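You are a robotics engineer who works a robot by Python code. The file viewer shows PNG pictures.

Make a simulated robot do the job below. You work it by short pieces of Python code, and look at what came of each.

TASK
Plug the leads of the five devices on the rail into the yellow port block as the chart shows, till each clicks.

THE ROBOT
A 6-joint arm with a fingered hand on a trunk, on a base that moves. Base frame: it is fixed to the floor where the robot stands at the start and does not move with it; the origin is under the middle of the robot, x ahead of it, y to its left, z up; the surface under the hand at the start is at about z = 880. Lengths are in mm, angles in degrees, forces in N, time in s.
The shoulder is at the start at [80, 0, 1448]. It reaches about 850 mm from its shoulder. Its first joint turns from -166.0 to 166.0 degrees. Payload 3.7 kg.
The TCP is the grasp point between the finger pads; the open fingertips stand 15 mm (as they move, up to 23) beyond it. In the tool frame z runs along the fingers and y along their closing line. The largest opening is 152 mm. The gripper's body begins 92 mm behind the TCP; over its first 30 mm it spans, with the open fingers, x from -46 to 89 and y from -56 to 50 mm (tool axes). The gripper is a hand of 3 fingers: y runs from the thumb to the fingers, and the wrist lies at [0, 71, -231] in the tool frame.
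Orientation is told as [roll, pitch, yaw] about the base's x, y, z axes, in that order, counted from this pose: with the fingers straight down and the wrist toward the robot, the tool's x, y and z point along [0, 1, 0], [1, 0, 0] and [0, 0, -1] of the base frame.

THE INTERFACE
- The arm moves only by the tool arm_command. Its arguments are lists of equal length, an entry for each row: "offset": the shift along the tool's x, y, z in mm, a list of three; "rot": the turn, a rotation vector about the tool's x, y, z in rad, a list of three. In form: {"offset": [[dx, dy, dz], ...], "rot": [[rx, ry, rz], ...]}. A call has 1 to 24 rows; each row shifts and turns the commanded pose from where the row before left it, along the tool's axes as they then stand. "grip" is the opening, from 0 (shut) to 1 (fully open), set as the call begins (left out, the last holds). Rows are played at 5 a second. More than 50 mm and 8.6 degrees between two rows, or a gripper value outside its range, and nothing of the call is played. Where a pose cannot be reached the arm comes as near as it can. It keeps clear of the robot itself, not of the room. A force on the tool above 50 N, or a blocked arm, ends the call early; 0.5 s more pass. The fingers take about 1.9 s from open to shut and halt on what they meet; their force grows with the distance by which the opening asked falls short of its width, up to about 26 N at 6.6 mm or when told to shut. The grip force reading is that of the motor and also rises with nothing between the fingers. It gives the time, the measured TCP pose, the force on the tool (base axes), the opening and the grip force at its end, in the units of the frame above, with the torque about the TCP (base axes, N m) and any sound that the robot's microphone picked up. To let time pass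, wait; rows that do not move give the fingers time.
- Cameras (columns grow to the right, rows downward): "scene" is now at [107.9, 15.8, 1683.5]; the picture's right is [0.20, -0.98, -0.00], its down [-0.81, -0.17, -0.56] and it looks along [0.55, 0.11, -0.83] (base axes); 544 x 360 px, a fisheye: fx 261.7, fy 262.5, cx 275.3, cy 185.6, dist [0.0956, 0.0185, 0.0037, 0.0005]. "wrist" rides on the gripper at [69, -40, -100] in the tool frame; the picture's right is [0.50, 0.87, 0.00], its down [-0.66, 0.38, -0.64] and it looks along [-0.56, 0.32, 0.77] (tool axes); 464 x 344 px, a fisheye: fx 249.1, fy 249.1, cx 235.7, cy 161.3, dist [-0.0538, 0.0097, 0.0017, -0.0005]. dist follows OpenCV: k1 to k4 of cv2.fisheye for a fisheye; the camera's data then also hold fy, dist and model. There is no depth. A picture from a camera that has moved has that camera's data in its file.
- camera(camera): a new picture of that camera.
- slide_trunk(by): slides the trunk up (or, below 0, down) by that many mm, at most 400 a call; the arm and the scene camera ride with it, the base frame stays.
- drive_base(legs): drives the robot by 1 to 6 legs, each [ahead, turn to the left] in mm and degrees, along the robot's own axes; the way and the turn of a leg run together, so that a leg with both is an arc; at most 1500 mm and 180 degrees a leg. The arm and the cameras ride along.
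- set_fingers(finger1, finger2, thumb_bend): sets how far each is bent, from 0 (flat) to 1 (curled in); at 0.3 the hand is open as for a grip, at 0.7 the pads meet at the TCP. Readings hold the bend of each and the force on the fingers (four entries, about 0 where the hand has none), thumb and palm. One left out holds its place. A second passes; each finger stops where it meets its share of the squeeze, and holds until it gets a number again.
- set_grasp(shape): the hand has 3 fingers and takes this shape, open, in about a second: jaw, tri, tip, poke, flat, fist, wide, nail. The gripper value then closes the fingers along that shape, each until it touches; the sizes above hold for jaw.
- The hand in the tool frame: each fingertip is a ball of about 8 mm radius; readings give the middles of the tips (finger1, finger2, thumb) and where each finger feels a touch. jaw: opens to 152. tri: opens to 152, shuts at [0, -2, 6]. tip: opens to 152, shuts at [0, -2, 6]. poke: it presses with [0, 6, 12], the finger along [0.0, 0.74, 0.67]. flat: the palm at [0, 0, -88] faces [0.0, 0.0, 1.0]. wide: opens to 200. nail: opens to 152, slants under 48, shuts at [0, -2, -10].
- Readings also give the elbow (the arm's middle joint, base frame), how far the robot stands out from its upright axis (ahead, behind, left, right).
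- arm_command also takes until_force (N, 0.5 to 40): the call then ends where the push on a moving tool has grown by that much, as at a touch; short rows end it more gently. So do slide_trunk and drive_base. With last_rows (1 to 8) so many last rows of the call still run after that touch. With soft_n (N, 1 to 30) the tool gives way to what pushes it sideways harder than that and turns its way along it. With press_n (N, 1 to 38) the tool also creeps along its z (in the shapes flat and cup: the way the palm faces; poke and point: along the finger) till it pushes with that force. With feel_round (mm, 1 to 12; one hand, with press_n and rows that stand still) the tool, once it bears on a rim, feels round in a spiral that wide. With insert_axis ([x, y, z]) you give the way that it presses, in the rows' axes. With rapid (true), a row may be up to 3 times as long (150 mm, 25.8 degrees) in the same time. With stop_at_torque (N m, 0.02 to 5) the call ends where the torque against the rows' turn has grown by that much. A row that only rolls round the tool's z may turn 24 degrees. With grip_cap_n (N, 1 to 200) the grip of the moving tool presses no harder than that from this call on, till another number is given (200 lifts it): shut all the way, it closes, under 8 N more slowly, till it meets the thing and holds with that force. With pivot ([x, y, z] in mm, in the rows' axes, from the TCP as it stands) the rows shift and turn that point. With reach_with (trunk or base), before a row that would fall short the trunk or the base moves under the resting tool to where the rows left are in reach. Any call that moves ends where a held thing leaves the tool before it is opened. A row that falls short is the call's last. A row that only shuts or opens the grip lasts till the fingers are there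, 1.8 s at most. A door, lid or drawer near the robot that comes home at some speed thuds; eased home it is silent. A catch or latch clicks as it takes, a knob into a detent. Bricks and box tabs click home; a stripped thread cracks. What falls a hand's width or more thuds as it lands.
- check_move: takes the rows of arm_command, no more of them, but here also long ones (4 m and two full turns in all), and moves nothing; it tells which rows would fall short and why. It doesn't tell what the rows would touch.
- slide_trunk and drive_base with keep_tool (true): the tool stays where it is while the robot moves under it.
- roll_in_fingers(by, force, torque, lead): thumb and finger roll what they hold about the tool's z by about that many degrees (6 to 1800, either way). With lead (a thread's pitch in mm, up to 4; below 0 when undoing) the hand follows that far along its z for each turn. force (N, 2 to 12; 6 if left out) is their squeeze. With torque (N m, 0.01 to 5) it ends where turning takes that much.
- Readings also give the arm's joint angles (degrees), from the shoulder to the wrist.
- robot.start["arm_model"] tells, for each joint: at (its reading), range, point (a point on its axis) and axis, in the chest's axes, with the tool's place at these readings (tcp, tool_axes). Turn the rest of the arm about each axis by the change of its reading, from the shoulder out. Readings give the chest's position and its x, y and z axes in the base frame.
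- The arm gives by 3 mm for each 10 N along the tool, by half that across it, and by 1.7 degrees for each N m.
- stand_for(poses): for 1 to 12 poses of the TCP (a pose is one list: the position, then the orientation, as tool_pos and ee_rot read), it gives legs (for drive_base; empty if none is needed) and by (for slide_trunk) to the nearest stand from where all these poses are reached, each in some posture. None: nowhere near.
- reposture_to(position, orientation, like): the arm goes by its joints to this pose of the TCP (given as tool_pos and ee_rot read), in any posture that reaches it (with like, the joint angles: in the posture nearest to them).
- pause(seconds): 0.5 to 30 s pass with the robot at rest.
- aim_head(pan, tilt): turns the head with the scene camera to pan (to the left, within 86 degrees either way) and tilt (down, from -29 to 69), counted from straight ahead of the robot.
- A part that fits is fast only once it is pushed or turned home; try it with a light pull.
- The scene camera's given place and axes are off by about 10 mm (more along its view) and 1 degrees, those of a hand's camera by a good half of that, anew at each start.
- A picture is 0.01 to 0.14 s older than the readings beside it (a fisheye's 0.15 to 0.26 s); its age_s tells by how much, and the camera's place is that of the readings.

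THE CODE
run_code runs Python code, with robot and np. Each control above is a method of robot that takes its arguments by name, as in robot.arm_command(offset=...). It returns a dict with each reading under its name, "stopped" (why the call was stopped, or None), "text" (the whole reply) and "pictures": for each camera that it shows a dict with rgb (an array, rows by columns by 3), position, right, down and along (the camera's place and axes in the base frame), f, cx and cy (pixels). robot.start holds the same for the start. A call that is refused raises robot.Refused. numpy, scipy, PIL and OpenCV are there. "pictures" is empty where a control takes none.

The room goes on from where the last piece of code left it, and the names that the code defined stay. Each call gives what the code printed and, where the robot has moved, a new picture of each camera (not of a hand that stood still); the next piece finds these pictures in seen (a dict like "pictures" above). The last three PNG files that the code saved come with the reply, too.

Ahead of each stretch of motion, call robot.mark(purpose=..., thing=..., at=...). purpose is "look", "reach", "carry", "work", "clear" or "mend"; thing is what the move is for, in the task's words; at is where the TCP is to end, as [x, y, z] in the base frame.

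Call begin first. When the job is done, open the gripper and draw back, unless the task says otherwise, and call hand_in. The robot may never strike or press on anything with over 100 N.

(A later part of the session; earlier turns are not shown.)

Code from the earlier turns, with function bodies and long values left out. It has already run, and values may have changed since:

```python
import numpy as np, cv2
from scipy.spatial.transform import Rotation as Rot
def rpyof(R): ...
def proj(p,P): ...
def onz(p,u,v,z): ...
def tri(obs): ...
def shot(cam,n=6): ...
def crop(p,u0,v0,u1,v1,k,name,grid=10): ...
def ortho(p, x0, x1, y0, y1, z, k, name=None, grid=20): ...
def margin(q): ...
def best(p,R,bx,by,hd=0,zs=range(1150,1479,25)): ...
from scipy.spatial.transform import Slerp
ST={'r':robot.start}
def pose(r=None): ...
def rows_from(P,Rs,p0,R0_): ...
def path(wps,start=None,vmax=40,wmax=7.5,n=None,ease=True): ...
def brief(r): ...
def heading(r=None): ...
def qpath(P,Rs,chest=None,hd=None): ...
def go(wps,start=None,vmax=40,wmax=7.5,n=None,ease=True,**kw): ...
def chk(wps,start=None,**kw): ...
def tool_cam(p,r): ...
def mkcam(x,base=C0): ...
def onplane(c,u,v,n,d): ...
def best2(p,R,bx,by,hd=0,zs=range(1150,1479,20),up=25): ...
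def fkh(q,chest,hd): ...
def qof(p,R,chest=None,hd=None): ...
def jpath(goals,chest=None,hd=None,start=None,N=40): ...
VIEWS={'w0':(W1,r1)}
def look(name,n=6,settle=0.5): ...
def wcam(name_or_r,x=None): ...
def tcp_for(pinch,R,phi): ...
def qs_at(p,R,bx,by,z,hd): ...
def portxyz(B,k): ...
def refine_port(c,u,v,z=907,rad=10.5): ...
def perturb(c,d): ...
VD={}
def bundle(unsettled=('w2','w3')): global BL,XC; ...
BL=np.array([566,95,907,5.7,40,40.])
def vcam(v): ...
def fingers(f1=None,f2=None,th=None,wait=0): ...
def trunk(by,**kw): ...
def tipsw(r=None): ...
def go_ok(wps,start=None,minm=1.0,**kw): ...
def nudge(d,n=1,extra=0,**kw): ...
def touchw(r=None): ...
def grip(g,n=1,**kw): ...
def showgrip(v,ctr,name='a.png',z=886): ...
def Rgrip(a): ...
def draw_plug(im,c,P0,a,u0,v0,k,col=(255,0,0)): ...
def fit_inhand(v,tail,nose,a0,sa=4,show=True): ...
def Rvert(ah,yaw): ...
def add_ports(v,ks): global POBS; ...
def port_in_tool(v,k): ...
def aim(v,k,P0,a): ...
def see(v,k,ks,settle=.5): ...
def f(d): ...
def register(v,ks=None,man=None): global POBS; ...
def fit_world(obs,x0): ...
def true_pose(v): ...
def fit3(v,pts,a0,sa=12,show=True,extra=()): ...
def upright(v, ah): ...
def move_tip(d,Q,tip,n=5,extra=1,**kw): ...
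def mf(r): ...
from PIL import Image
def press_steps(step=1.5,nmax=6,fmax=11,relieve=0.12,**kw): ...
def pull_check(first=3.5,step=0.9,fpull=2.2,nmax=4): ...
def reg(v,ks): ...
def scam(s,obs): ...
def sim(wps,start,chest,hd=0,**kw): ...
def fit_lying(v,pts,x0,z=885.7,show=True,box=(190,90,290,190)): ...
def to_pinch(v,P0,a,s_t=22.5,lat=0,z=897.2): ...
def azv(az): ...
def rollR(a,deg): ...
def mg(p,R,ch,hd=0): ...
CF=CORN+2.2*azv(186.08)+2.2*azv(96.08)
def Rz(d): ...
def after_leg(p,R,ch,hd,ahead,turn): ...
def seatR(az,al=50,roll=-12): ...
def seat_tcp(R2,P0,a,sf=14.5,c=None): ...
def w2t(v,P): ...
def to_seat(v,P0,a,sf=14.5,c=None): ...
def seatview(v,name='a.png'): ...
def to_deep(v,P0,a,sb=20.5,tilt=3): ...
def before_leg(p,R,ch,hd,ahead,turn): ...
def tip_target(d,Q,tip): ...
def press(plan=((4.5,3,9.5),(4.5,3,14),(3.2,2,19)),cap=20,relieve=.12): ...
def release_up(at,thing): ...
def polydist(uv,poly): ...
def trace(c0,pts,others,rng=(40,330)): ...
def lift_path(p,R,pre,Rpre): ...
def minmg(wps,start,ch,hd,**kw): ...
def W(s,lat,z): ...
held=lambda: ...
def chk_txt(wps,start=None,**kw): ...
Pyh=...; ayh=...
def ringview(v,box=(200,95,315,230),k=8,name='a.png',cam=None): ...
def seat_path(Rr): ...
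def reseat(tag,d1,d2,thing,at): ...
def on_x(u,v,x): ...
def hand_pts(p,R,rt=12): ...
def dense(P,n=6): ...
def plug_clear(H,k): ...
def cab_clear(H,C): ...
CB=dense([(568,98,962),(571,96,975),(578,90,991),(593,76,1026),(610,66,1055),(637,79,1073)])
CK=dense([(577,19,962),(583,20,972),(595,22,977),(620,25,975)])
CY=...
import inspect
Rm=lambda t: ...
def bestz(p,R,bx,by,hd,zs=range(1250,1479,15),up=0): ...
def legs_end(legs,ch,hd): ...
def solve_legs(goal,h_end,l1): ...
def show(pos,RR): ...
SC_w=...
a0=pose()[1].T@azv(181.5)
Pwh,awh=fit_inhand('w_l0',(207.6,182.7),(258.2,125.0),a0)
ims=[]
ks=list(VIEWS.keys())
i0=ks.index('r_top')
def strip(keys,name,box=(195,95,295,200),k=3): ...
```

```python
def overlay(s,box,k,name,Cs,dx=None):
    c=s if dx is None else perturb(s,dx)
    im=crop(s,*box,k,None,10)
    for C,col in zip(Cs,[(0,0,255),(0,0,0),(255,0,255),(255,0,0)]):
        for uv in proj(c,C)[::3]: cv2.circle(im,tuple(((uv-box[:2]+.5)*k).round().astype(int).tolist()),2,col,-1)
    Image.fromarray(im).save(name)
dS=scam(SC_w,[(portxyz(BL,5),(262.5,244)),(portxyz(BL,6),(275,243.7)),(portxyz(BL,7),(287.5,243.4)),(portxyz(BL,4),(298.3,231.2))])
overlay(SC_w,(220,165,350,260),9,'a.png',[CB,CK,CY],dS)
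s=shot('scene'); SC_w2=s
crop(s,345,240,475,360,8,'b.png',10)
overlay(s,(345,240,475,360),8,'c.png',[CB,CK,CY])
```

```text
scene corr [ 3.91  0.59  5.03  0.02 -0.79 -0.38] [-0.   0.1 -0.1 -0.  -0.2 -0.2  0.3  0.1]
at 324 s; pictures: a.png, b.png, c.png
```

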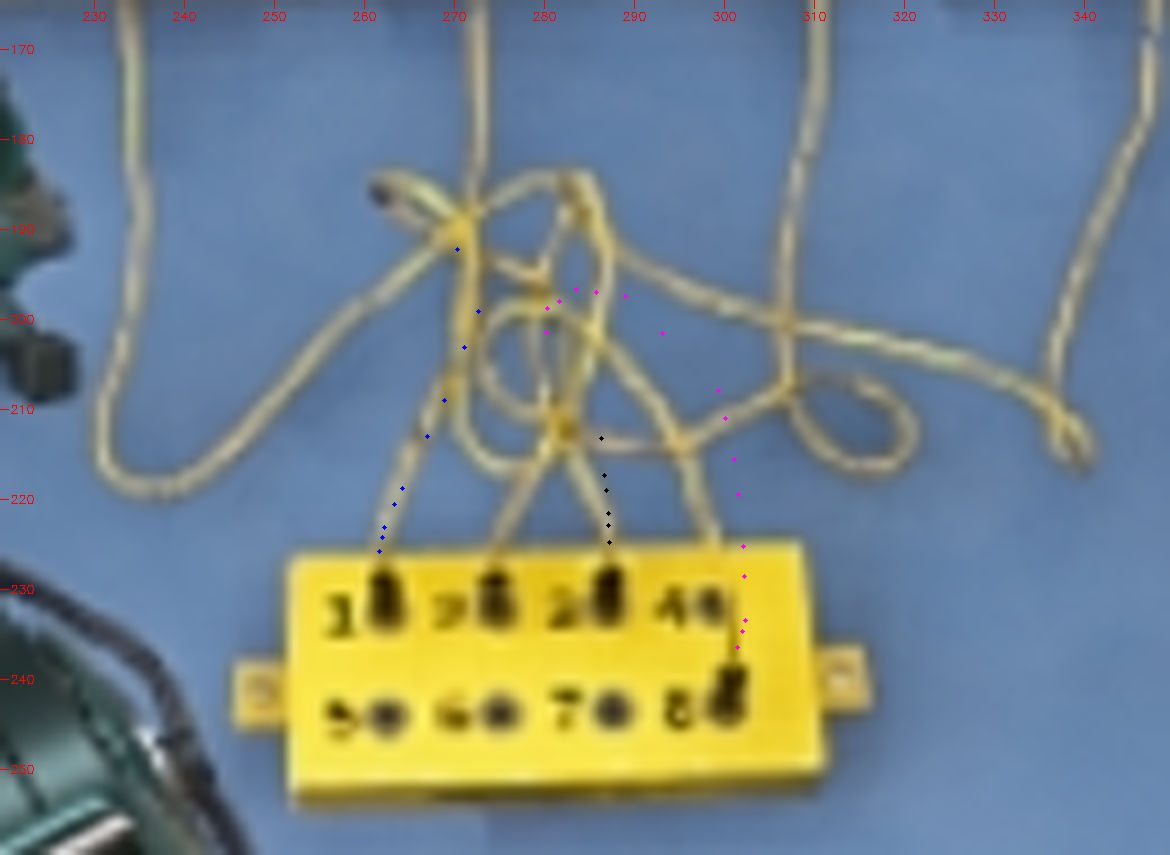

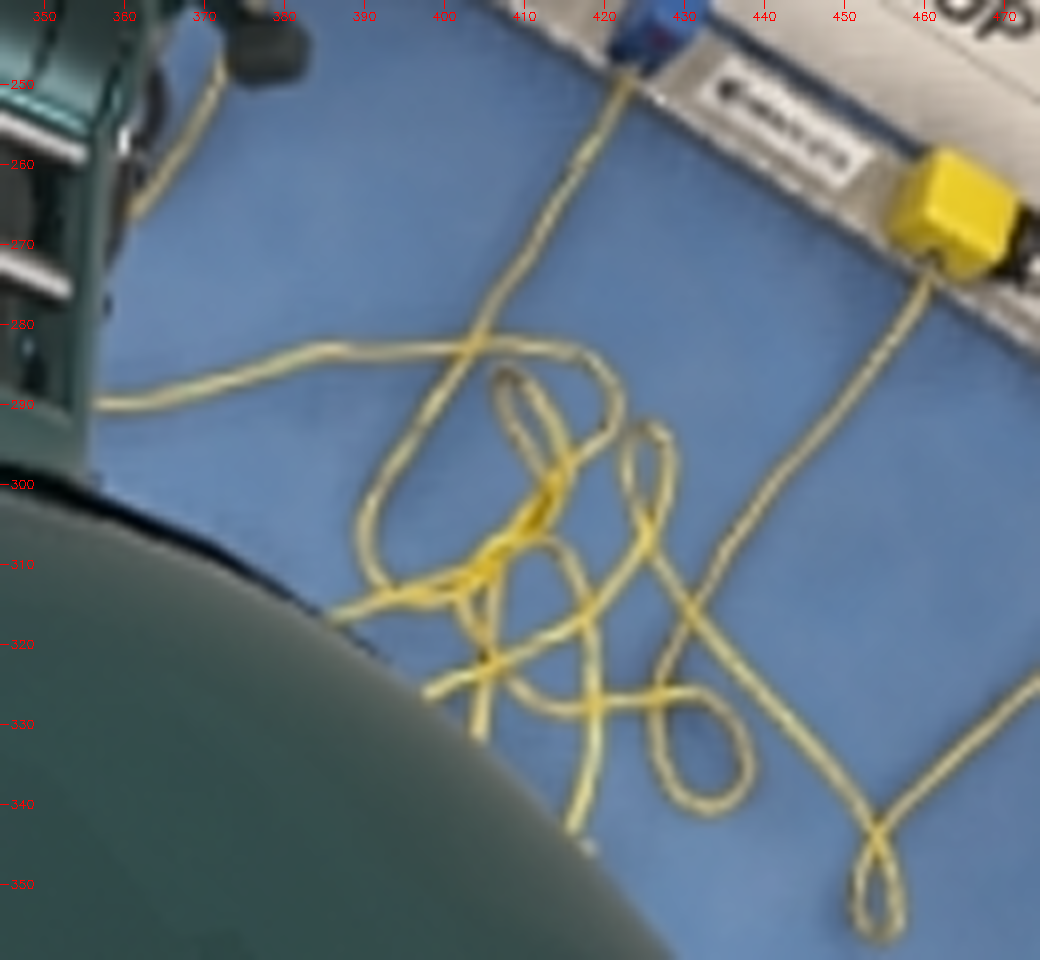

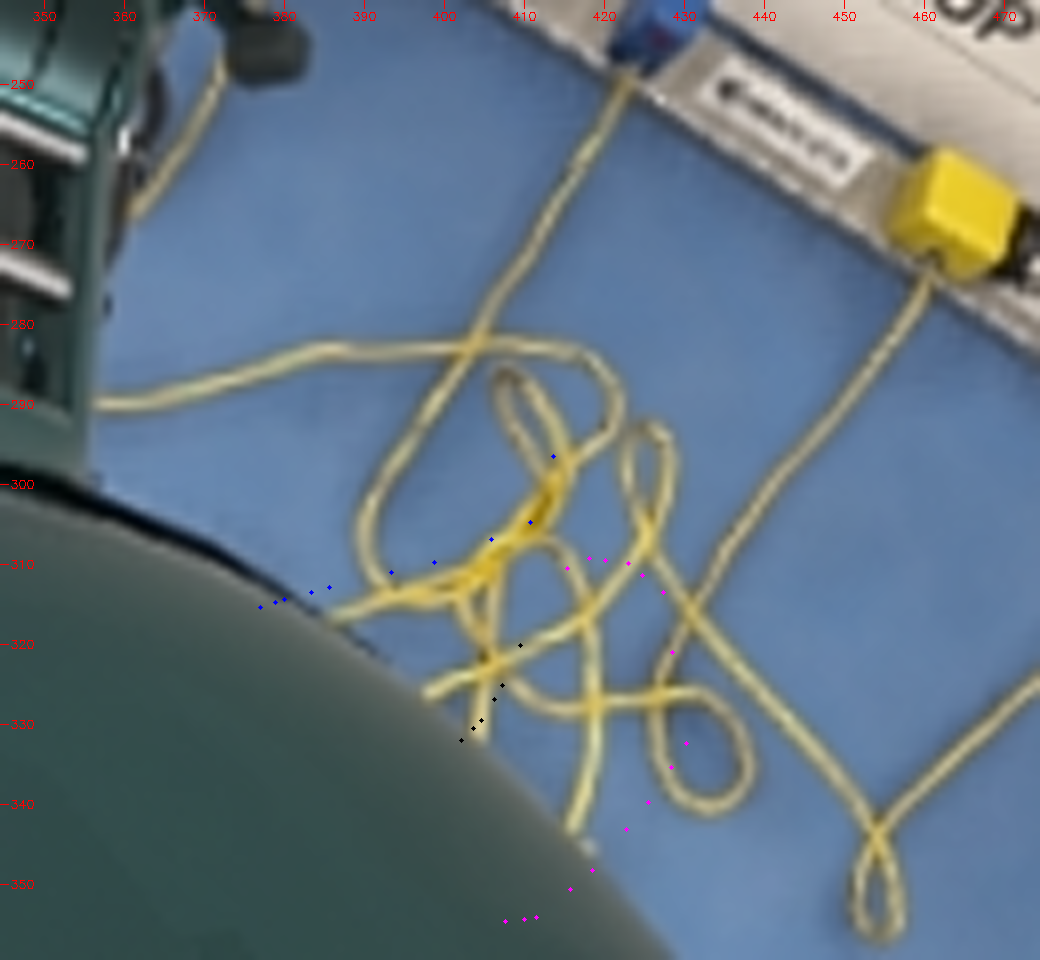

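```python
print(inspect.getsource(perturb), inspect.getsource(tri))
c1=perturb(SC_w,dS)
# register the second scene view on the device outlets seen in both
Pb=onz(c1,272.3,161.5,897); Py_=onz(c1,310.3,159.5,897); Pl=onz(c1,316,216.5,882); Pq=onz(c1,306.7,207.5,884)
d2=scam(SC_w2,[(Pb,(422.8,249.5)),(Py_,(461.3,273.5)),(Pl,(432.5,340.5)),(Pq,(427,326.5))]); c2_=perturb(SC_w2,d2)
print('blue top',tri([(c1,262,185),(c2_,407.5,285.5)]))
print('red top',tri([(c1,284,184),(c2_,425.5,292.5)]))
print('yellow top',tri([(c1,278,198),(c2_,411,307)]))
yb=np.radians(BL[3]); ex=np.array([np.cos(yb),np.sin(yb),0]); ey=np.array([-np.sin(yb),np.cos(yb),0])
d4=CF-portxyz(BL,4); CFL=portxyz(BL,1)+ex*(d4@ex)-ey*(d4@ey); CFL[2]=CF[2]; print('CFL',CFL)
R2=seatR(213,50,11); t1=seat_tcp(R2,Pwh,awh,sf=13.5,c=CFL); print(t1,rpyof(R2),'plug axis',R2@awh)
print('cam',t1+R2@np.array([69,-40,-100]),'palm',t1+R2@np.array([0,0,-92]),'wrist',t1+R2@np.array([0,71,-231]))
H=hand_pts(t1,R2,17); print(plug_clear(H,1),cab_clear(H,CB))
```

```text
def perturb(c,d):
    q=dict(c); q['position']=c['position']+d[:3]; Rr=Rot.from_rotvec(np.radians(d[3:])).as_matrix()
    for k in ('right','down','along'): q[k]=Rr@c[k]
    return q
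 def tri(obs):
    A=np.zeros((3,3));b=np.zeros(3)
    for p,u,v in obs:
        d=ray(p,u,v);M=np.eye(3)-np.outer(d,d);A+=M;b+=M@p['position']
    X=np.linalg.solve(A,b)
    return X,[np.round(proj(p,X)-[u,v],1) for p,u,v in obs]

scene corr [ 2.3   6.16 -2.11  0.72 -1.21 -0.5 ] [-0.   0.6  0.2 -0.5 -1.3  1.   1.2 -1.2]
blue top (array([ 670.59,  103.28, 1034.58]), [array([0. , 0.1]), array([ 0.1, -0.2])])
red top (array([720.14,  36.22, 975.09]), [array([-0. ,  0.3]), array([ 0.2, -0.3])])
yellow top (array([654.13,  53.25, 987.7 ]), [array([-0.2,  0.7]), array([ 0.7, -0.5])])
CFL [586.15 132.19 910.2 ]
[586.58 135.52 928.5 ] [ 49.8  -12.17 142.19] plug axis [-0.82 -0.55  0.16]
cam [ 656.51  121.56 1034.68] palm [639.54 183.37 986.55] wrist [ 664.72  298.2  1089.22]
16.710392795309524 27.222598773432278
at 324 s; pictures: none, as the robot has not moved
```

```python
R2=seatR(222,50,11); t1=seat_tcp(R2,Pwh,awh,sf=13.5,c=CFL); print(t1,rpyof(R2),'plug axis',R2@awh)
print('cam',t1+R2@np.array([69,-40,-100]))
p,R=pose(); ch=np.array(ST['r']['chest position']); hd=heading()
for up in (30,40,48):
    p1=p+[0,0,up]; ch1=ch+[0,0,up]
    sl=Slerp([0,1],Rot.from_matrix([R,R2]))
    wps=[(np.array([622,240,943.]),sl(.45).as_matrix()),(np.array([585,178,942.]),sl(.9).as_matrix()),(t1+[-22,4,12],R2),(t1+[0,0,8],R2)]
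    print(up,minmg(wps,(p1,R),ch1,hd,vmax=16,wmax=4),mg(t1-[0,0,9],R2,ch1,hd))
sim(wps,(p1,R),ch1,hd,vmax=16,wmax=4)
```

```text
[586.05 135.55 928.5 ] [ 49.8  -12.17 151.19] plug axis [-0.72 -0.67  0.16]
cam [ 657.31  132.7  1034.68]
30 4.850791559924389 13.439271199888594
40 6.389046854647731 15.234327737964634
48 7.090993992752033 16.693310680878028
   [654. 288. 956.] [  15.   38.   40.  -31. -108. -118.] 7
   [649. 281. 953.] [  14.   36.   43.  -33. -108. -120.] 7
   [642. 271. 949.] [  14.   34.   47.  -35. -107. -124.] 8
   [635. 260. 946.] [  13.   31.   51.  -37. -107. -128.] 8
   [628. 250. 944.] [  13.   28.   55.  -40. -107. -131.] 8
   [621. 238. 943.] [  12.   25.   59.  -42. -106. -135.] 9
   [614. 227. 943.] [  12.   22.   64.  -44. -105. -139.] 10
   [606. 214. 943.] [  11.   19.   68.  -46. -104. -143.] 11
   [599. 202. 942.] [  11.   15.   73.  -47. -103. -147.] 12
   [591. 189. 942.] [  11.   12.   77.  -49. -101. -150.] 14
   [584. 176. 942.] [  11.    9.   80.  -50.  -99. -153.] 16
   [574. 159. 942.] [  12.    6.   84.  -51.  -97. -156.] 16
   [566. 145. 941.] [  14.    3.   87.  -51.  -96. -158.] 14
   [566. 138. 940.] [  14.    3.   87.  -52.  -94. -159.] 13
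   [578. 136. 938.] [  15.    5.   85.  -52.  -93. -159.] 13
   [586. 136. 936.] [  16.    6.   83.  -52.  -92. -158.] 14
at 324 s; pictures: none, as the robot has not moved
```

```python
r=trunk(40)
if held():
    p,R=pose(); sl=Slerp([0,1],Rot.from_matrix([R,R2]))
    wps=[(np.array([622,240,944.]),sl(.45).as_matrix()),(np.array([585,178,942.]),sl(.9).as_matrix()),(t1+[-22,4,12],R2),(t1+[0,0,8],R2)]
    r=go_ok(wps,vmax=14,wmax=3.5)
w=look('w_s0'); print(ST['r']['finger forces'],ST['r']['opening'])
Image.fromarray(cv2.resize(w['rgb'],None,fx=2.5,fy=2.5,interpolation=cv2.INTER_CUBIC)).save('b.png')
crop(w,200,95,300,195,10,'a.png',5)
```

```text
t 325.4 stop None pos [657.3, 291.3, 948.8] rpy [40.9, -17.4, 111.8] F [0.7, -0.1, -0.6] T [0.03, -0.02, 0.05]
   q [15.2, 39.4, 0.0, 39.0, -30.1, -107.9, -116.7] chest [254.5, 169.7, 1465.1] bend [0.7, 0.68, 0.66] ff [0.0, 2.6, 0.0, 0.0, 2.8, 0.0] tips [[8.0, 4.6, 3.8], [-10.7, 7.2, 5.4], [0.4, -14.3, 6.1]]
   extra {'touch': [None, [-10.0, -0.2, 6.6], [-5.1, -8.9, 7.1]]}
t 329.5 stop None pos [584.1, 136.7, 936.9] rpy [49.8, -12.3, 151.0] F [0.1, 0.1, -1.2] T [-0.01, 0.01, 0.0]
   q [16.1, 5.5, 0.0, 85.3, -51.7, -93.6, -160.2] chest [254.2, 169.6, 1465.1] bend [0.71, 0.68, 0.67] ff [0.0, 2.6, 0.0, 0.1, 2.6, 0.1] tips [[7.8, 4.6, 4.0], [-11.2, 6.2, 6.3], [0.4, -14.3, 6.1]]
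   extra {'touch': [None, [-9.7, -0.6, 8.4], [-3.9, -8.9, 7.6]], "joints allow a turn about the tool's z of": [50.0, -10.0]}
[0.1, 2.6, 0.0, 0.1, 2.6, 0.1] 11.6
at 330 s; pictures: scene, wrist, b.png, a.png
```

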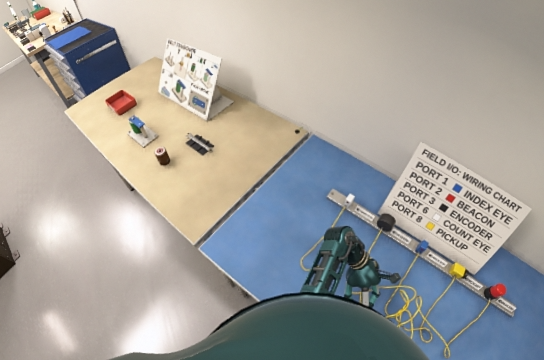

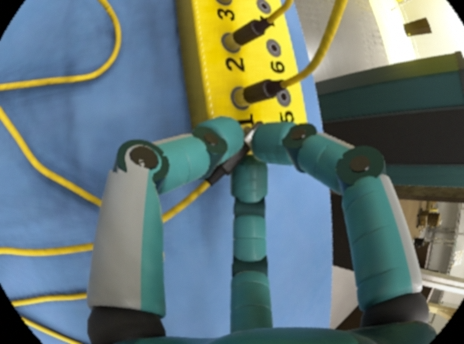

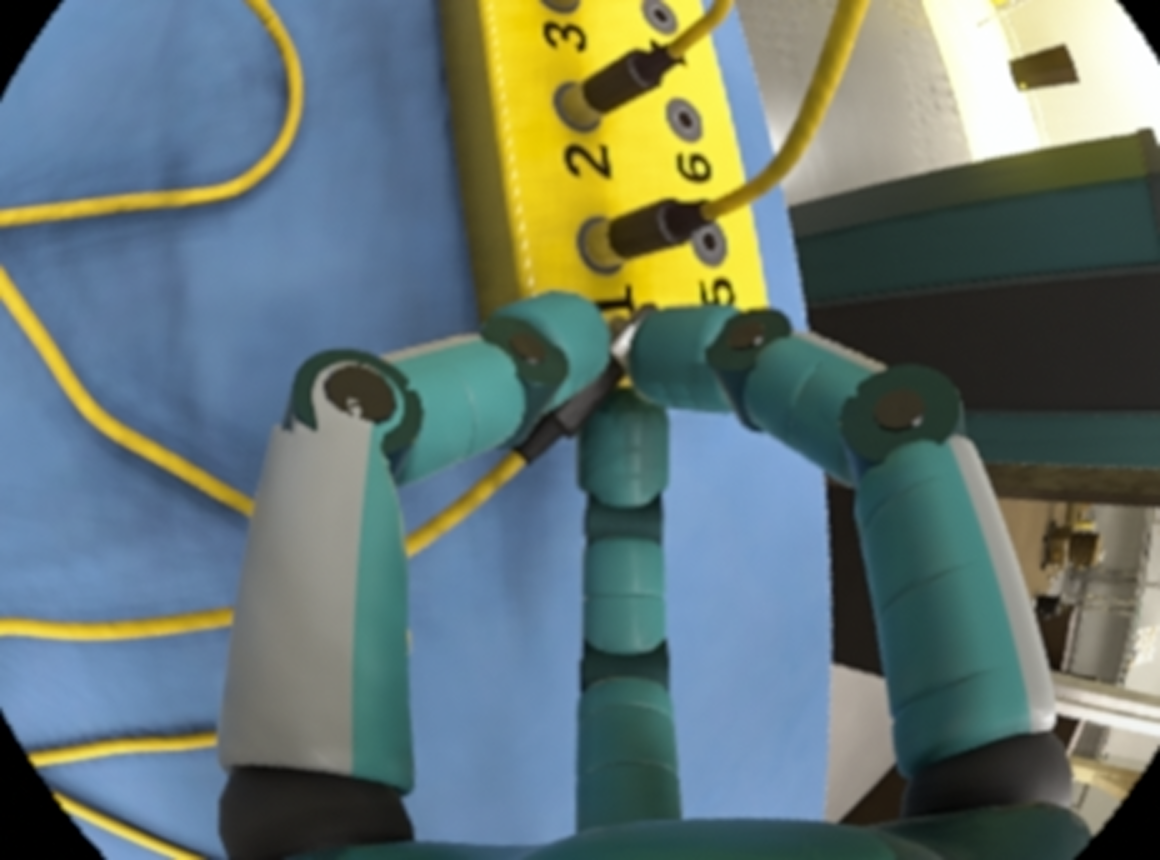

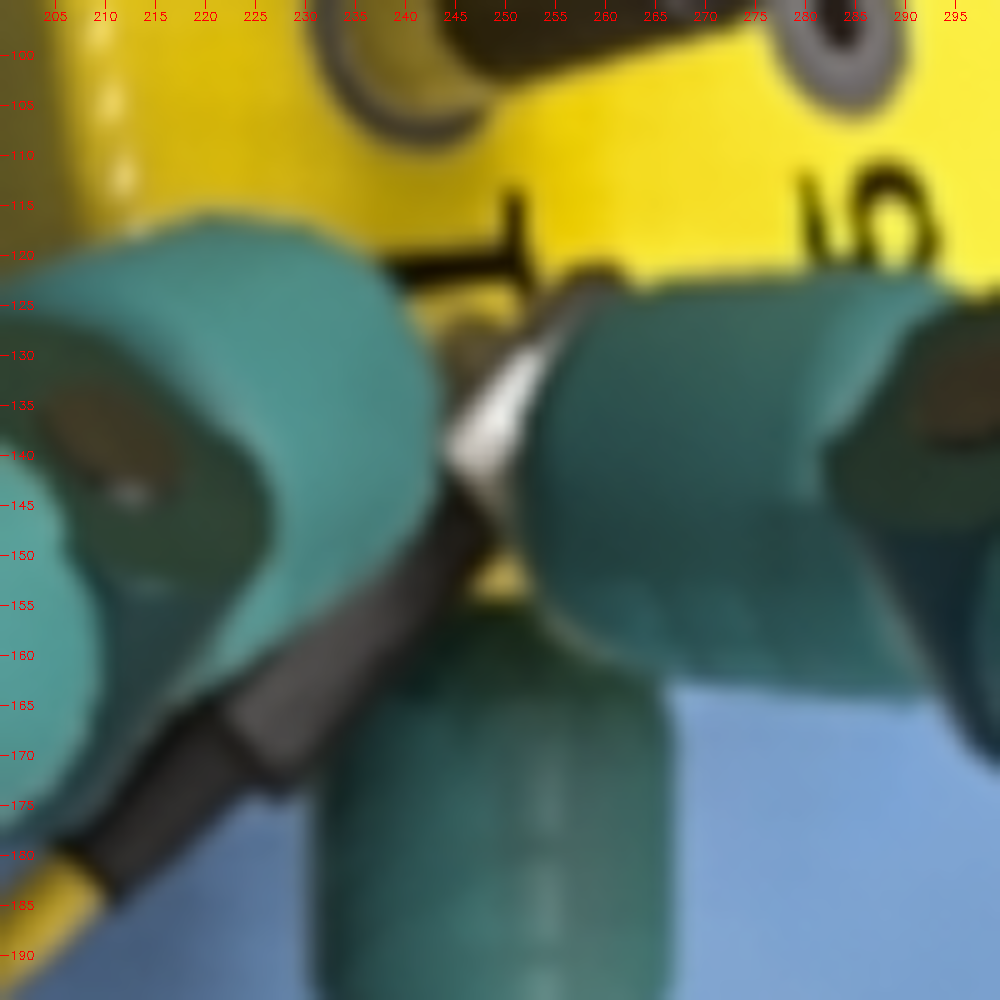

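```python
w=VIEWS['w_s0'][0]; c=wcam('w_s0')
print({k:np.round(proj(c,portxyz(BL,k)),1) for k in (1,2,3,5,6,7)})
ringview('w_s0',box=(200,0,310,125),k=8,name='a.png',cam=c)
crop(w,200,0,310,125,8,'b.png',5)
```

```text
{1: array([240.3,  95. ]), 2: array([230.5,  39.9]), 3: array([221.9,  -5.2]), 5: array([283. ,  93.8]), 6: array([273.1,  45.4]), 7: array([263.1,   4.1])}
at 330 s; pictures: a.png, b.png
```

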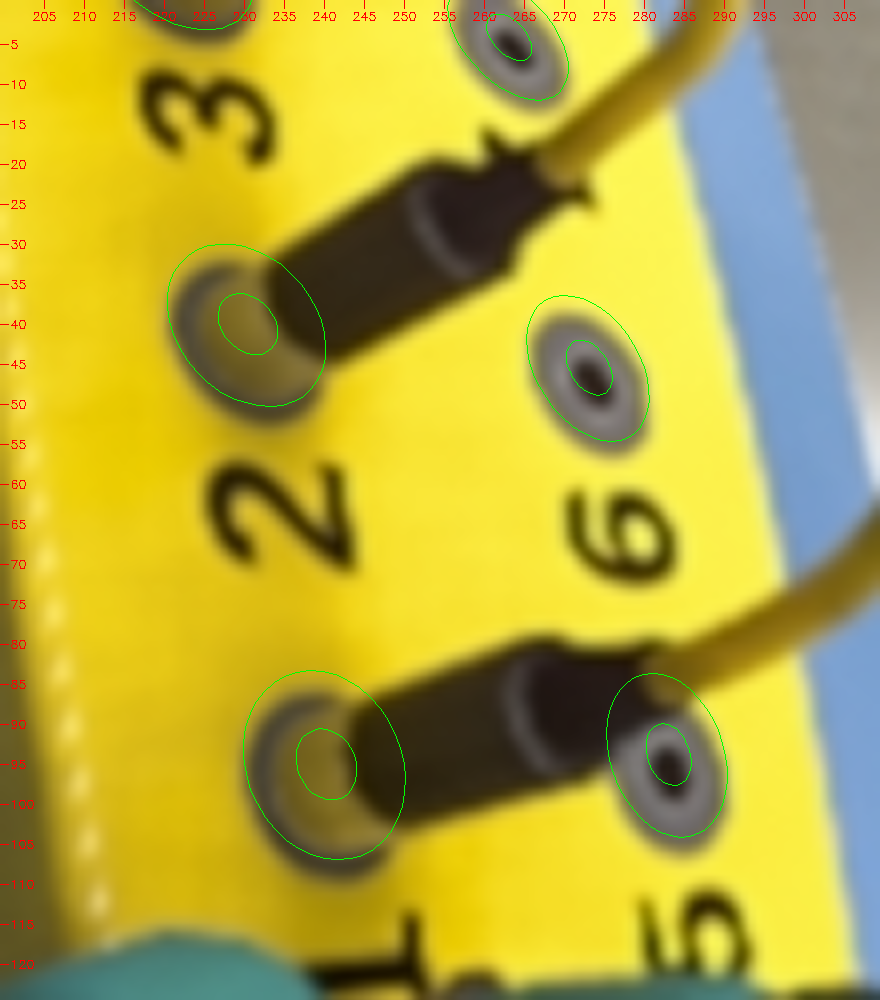

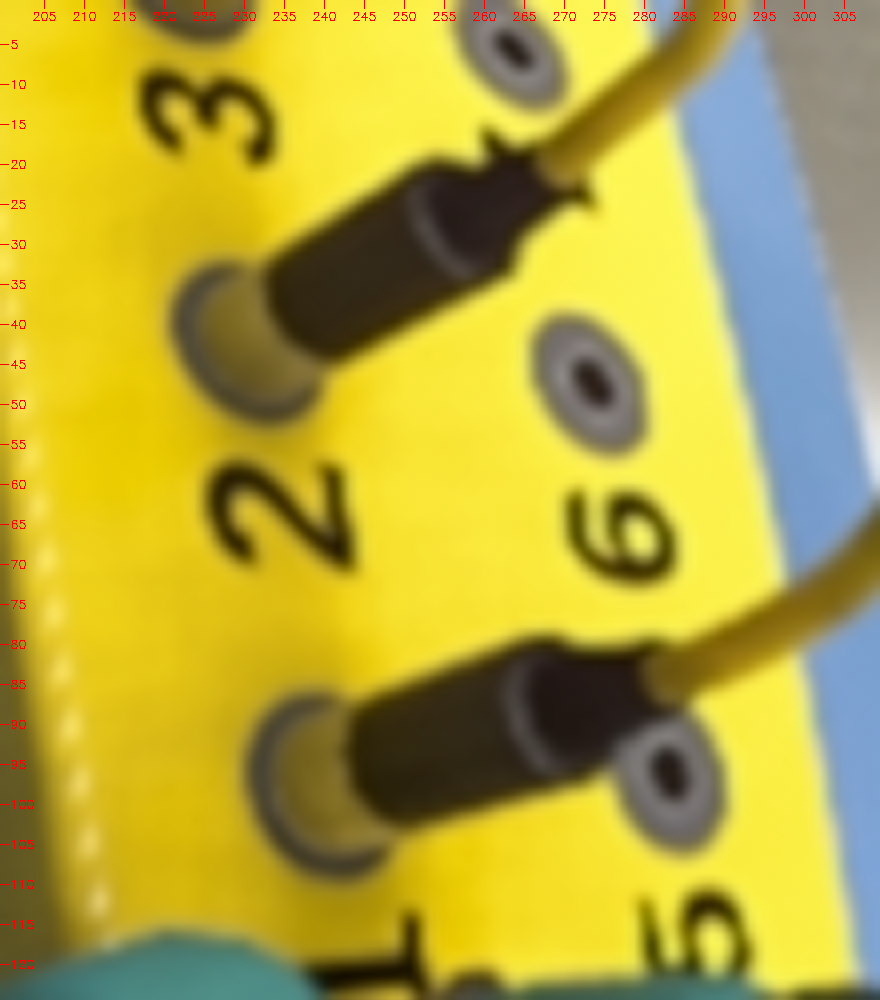

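```python
register('w_s0',man={1:(240.6,97.6),2:(230.9,42.2),5:(283.2,96.0),6:(273.3,47.4),7:(263.7,5.8)})
Pwh,awh=fit_inhand('w_s0',(207.7,182.0),(258.7,125.0),awh)
d=to_seat('w_s0',Pwh,awh,sf=13.5,c=CFL)
aS=azv(222); nS=np.array([-aS[1],aS[0],0])
tt=pose()[0]+VD['w_s0'][:3]+d-CFL; print('TCP rel corner: along',tt@aS,'left',tt@nS,'z',tt[2]+910.2)
# the same for the pickup's landing
for k in ('y17','y18','y19'):
    tt=np.array(VIEWS[k][1]['tool_pos'])+VD['y16'][:3]-CF; a_=azv(160); n_=np.array([-a_[1],a_[0],0]); print(k,tt@a_,tt@n_,tt[2]+910.2)
```

```text
w_s0 VD [ 0.27 -1.49  0.26 -0.01  0.    0.06] res [ 0.  -0.1 -0.1 -0.   0.1 -0.   0.2  0.  -0.2  0.1]
nut front [ 2.02  0.45 19.  ] axis [0.68 0.34 0.64] dev [-0.04  1.01] res [-0.08 -0.2  -0.24 -0.07  0.02 -0.94  0.47 -0.01  0.25] pinch at 14.778472322376125 tip [ 8.19  3.51 24.8 ]
move [ 2.05  0.5  -8.29] plug axis [-0.72 -0.67  0.18]
TCP rel corner: along -2.6283371394476744 left -2.506515653900266 z 928.7737938312081
y17 -0.8337031432652986 3.9265365179889895 928.0958896011645
y18 -6.284265453167419 3.1132896268948858 924.5958896011645
y19 -6.574810020322342 3.3267933844655064 922.2958896011644
at 330 s; pictures: a.png
```

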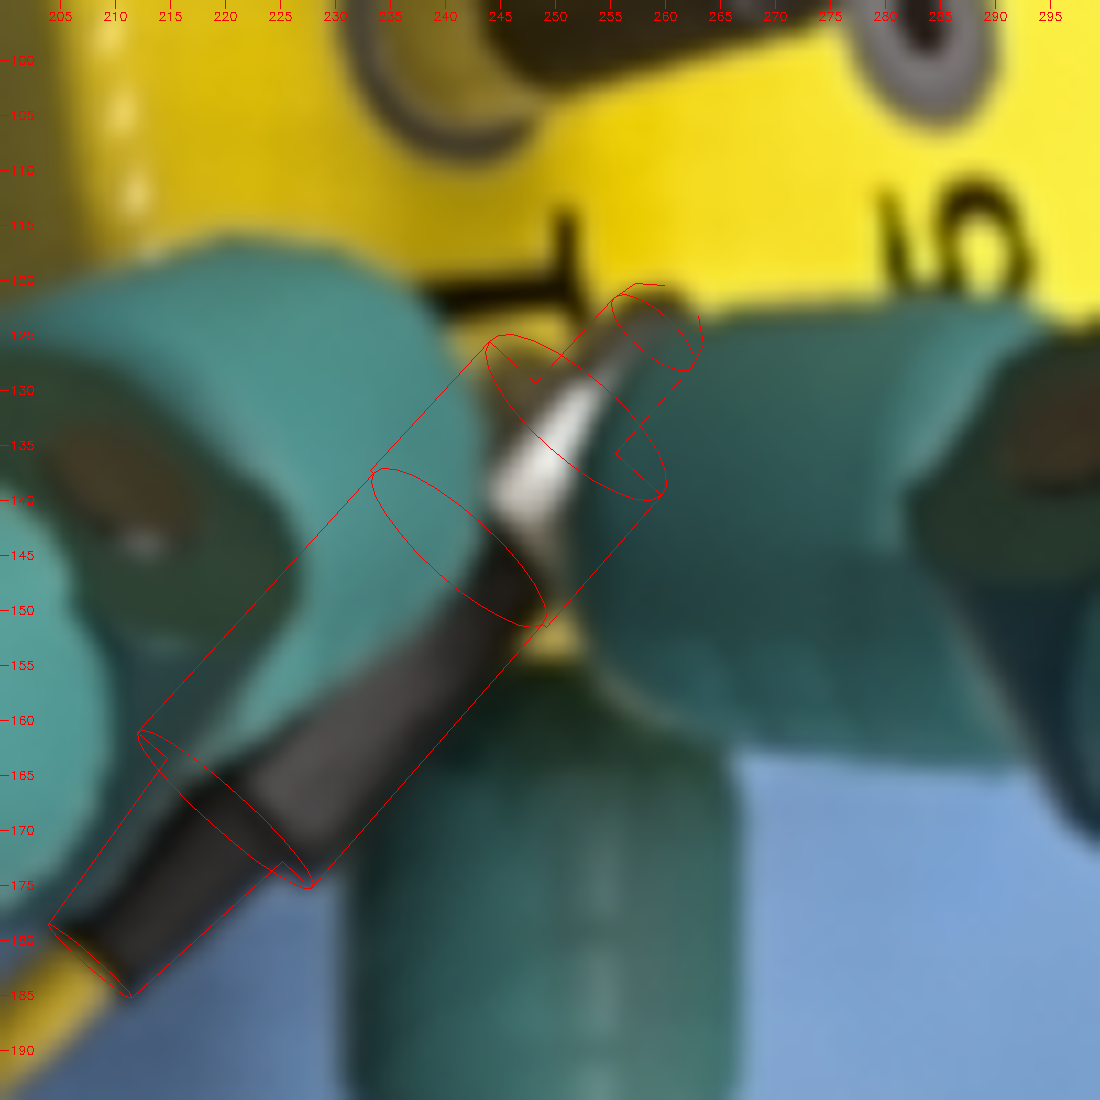

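```python
p,R=pose()
rows=[[.7,-.15,-2.6],[.2,-.1,-3.2],[0,0,-2.5],[0,0,-1.6]]
r=robot.arm_command(offset=[(R.T@np.array(x,float)).tolist() for x in rows],rot=[[0,0,0]]*4); ST['r']=r; brief(r); print(r['opening'])
w=look('w_s1',n=4,settle=0)
ringview('w_s1',box=(200,30,310,195),k=6,name='a.png',cam=perturb(wcam('w_s1'),VD['w_s0']))
tt=pose()[0]+VD['w_s0'][:3]-CFL; print('TCP rel corner: along',tt@aS,'left',tt@nS,'z',tt[2]+910.2)
```

```text
t 331.3 stop None pos [584.6, 135.6, 929.3] rpy [49.9, -12.3, 151.0] F [-1.1, 0.8, 2.1] T [-0.01, 0.02, -0.02]
   q [16.1, 5.9, 0.0, 82.9, -51.7, -92.3, -158.7] chest [253.6, 169.7, 1465.8] bend [0.71, 0.68, 0.66] ff [0.0, 4.9, 0.1, 0.0, 4.6, 0.0] tips [[7.8, 4.6, 4.0], [-11.2, 6.2, 6.3], [-0.4, -13.7, 4.9]]
   extra {'touch': [None, [-10.0, 1.3, 7.0], [-4.3, -9.2, 7.4]], "joints allow a turn about the tool's z of": [60.0, -10.0]}
11.6
TCP rel corner: along -0.3409424932382911 left -2.284111388762459 z 929.5640292295636
at 331 s; pictures: scene, wrist, a.png
```

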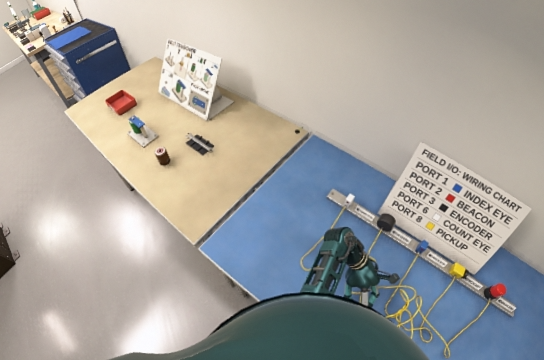

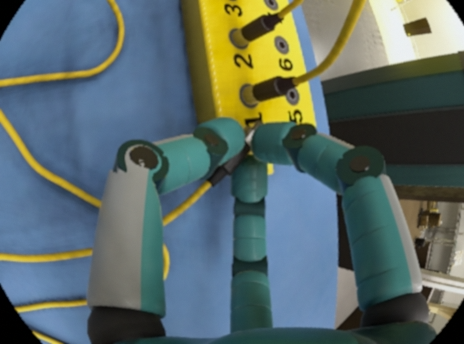

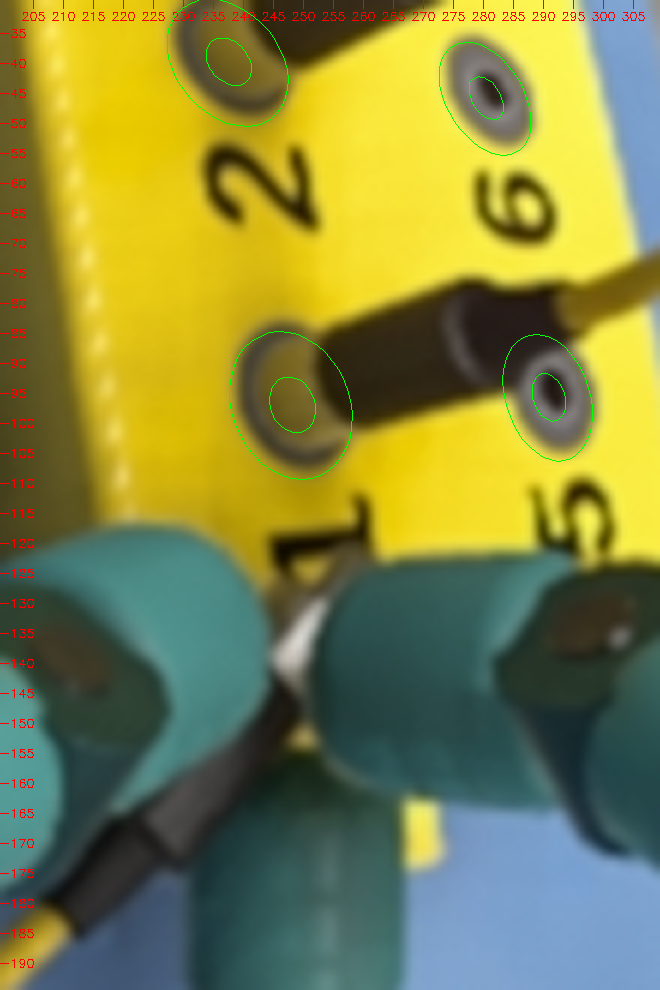

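```python
r=nudge([0.3,0.0,-2.0],n=2); print(r['opening'])
w=look('w_s2',n=4,settle=0)
c=perturb(wcam('w_s2'),VD['w_s0']); print({k:np.round(proj(c,portxyz(BL,k)),1) for k in (1,2,5,6)})
ringview('w_s2',box=(200,20,310,195),k=6,name='a.png',cam=c)
```

```text
t 332.3 stop None pos [585.8, 134.3, 926.9] rpy [50.0, -12.0, 151.0] F [-1.1, -1.4, 8.5] T [-0.01, -0.03, 0.01]
   q [16.1, 6.1, 0.0, 82.3, -51.8, -92.1, -158.4] chest [251.8, 167.9, 1465.5] bend [0.73, 0.68, 0.67] ff [1.6, 10.3, 0.0, 0.1, 11.5, 0.0] tips [[4.3, 2.2, 0.8], [-9.9, 6.8, 4.8], [-0.1, -13.3, 4.7]]
   extra {'touch': [[0.7, 0.5, 6.5], [-9.1, 1.8, 4.8], [-2.6, -9.1, 6.1]], "joints allow a turn about the tool's z of": [60.0, -10.0]}
11.5
{1: array([252.3,  98.3]), 2: array([241.3,  40.6]), 5: array([294.7,  97. ]), 6: array([284. ,  46.7])}
at 332 s; pictures: scene, wrist, a.png
```

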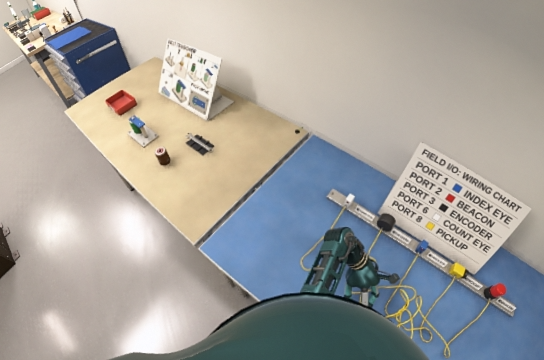

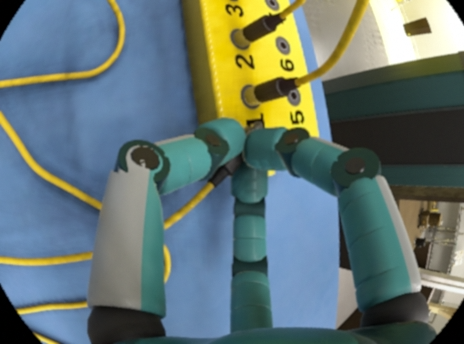

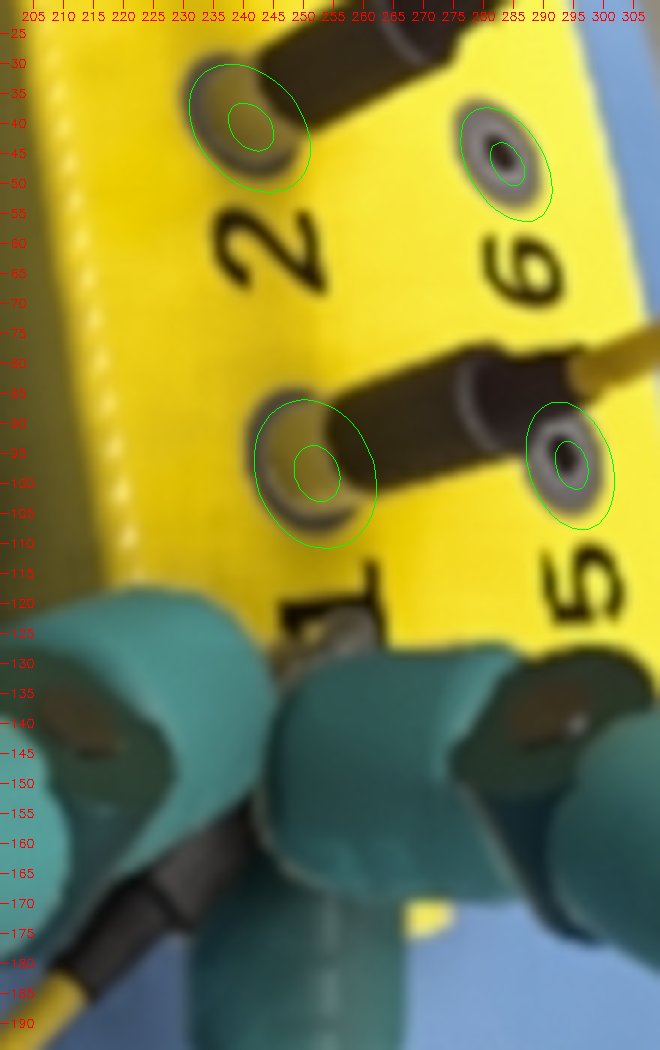

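```python
register('w_s2',man={1:(250.7,96.3),2:(239.7,38.8),5:(294.0,95.6),6:(282.8,45.0)})
tt=pose()[0]+VD['w_s2'][:3]-CFL; print('TCP rel corner: along',tt@aS,'left',tt@nS,'z',tt[2]+910.2)
print(ST['r']['touch'], [np.round(pose()[0]+pose()[1]@np.array(t)+VD['w_s2'][:3],1) for t in ST['r']['touch']])
print(np.round(tipsw()+VD['w_s2'][:3],1))
T=tipsw()+VD['w_s2'][:3]-CFL
print([(round(t@aS,1),round(t@nS,1),round(t[2],1)) for t in T])
T=tipsw(VIEWS['y17'][1])+VD['y16'][:3]-CF
print([(round(t@a_,1),round(t@n_,1),round(t[2],1)) for t in T])
for k in ('y18','y19','y20'):
    T=tipsw(VIEWS[k][1])+VD['y16'][:3]-CF
    print(k,[(round(t@a_,1),round(t@n_,1),round(t[2],1)) for t in T])
```

```text
w_s2 VD [-0.93 -0.47  0.   -0.03  0.    0.02] res [ 0.1  0.2  0.1 -0.1 -0.3 -0.3  0.1  0.1]
TCP rel corner: along -0.14783949837031654 left -2.0736022123584394 z 926.9007635587781
[[0.7, 0.5, 6.5], [-9.1, 1.8, 4.8], [-2.6, -9.1, 6.1]] [array([581.1, 129.7, 923.4]), array([582.6, 137.6, 917.4]), array([590.1, 127.5, 919.2])]
[[581.9 131.6 930.1]
 [578.4 140.5 917.9]
 [594.  124.7 921.1]]
[(np.float64(3.6), np.float64(-2.5), np.float64(19.9)), (np.float64(0.2), np.float64(-11.3), np.float64(7.7)), (np.float64(-0.8), np.float64(10.8), np.float64(10.9))]
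[(np.float64(4.2), np.float64(5.0), np.float64(20.1)), (np.float64(-0.4), np.float64(-9.3), np.float64(11.9)), (np.float64(-0.1), np.float64(12.4), np.float64(7.0))]
y18 [(np.float64(3.8), np.float64(4.5), np.float64(19.7)), (np.float64(-7.0), np.float64(-13.3), np.float64(6.6)), (np.float64(-6.7), np.float64(14.5), np.float64(2.3))]
y19 [(np.float64(4.6), np.float64(5.6), np.float64(19.2)), (np.float64(-7.7), np.float64(-12.5), np.float64(5.7)), (np.float64(-7.5), np.float64(15.3), np.float64(-1.0))]
y20 [(np.float64(7.3), np.float64(4.4), np.float64(19.8)), (np.float64(-6.7), np.float64(-8.7), np.float64(4.7)), (np.float64(-5.5), np.float64(10.8), np.float64(2.2))]
at 332 s; pictures: none, as the robot has not moved
```

```python
d1=-5.8*aS+np.array([0,0,-3.4]); d2=-0.2*aS+np.array([0,0,-1.4])
ok=reseat('w_s3',d1,d2,'count eye plug (deeper three-finger grip)',[round(float(x),1) for x in pose()[0]+d1+d2])
print(ok)
strip([k for k in ('w_s2','w_s3a','w_s3b','w_s3c') if k in VIEWS],'a.png',k=3)
v=[k for k in ('w_s3a','w_s3b','w_s3c') if k in VIEWS][-1]; crop(VIEWS[v][0],200,95,300,195,10,'b.png',5)
```

```text
t 333.4 stop None pos [589.8, 137.2, 922.8] rpy [50.1, -12.2, 151.0] F [-0.5, -0.5, 5.8] T [-0.06, 0.08, -0.02]
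   q [15.7, 7.1, 0.0, 80.1, -51.8, -91.7, -157.3] chest [252.0, 168.0, 1465.4] bend [0.7, 0.67, 0.66] ff [5.8, 0.8, 0.0, 0.1, 1.8, 0.0] tips [[7.7, 5.6, 2.8], [-12.2, 6.5, 6.2], [0.4, -16.0, 5.8]]
   extra {'touch': [[7.6, 2.8, 11.8], [-8.7, 1.0, 4.9], [-2.7, -10.3, 6.0]], "joints allow a turn about the tool's z of": [60.0, -10.0]}
t 334.3 stop None pos [590.7, 139.0, 923.1] rpy [50.0, -12.2, 151.0] F [0.1, 0.2, 4.8] T [-0.06, 0.01, 0.0]
   q [15.7, 7.2, 0.0, 79.7, -51.7, -91.5, -157.1] chest [252.3, 168.0, 1465.4] bend [0.7, 0.67, 0.65] ff [4.5, 0.2, 0.0, 0.0, 0.7, 0.1] tips [[9.8, 5.4, 2.5], [-13.0, 7.7, 5.4], [0.0, -15.7, 5.6]]
   extra {'touch': [[7.5, 2.7, 11.9], None, [-3.3, -8.8, 4.7]], "joints allow a turn about the tool's z of": [60.0, -10.0]}
t 335.8 stop None pos [590.5, 139.2, 923.3] rpy [50.2, -12.3, 151.0] F [-1.2, 0.2, 5.7] T [-0.11, 0.09, -0.02]
   q [15.6, 7.3, 0.0, 79.6, -51.8, -91.6, -157.1] chest [253.5, 169.7, 1464.7] bend [0.7, 0.69, 0.65] ff [11.7, 9.9, 0.0, 0.0, 9.8, 0.1] tips [[9.8, 5.4, 2.5], [-9.4, 5.5, 4.3], [1.0, -13.6, 3.5]]
   extra {'mean force': [-0.04, -0.01, 5.44], 'touch': [[8.4, 3.1, 11.7], [-8.5, 1.0, 4.5], [-2.6, -9.0, 4.0]], "joints allow a turn about the tool's z of": [60.0, -10.0]}
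opening 18.2 force 14.4
True
at 336 s; pictures: scene, wrist, a.png, b.png
```

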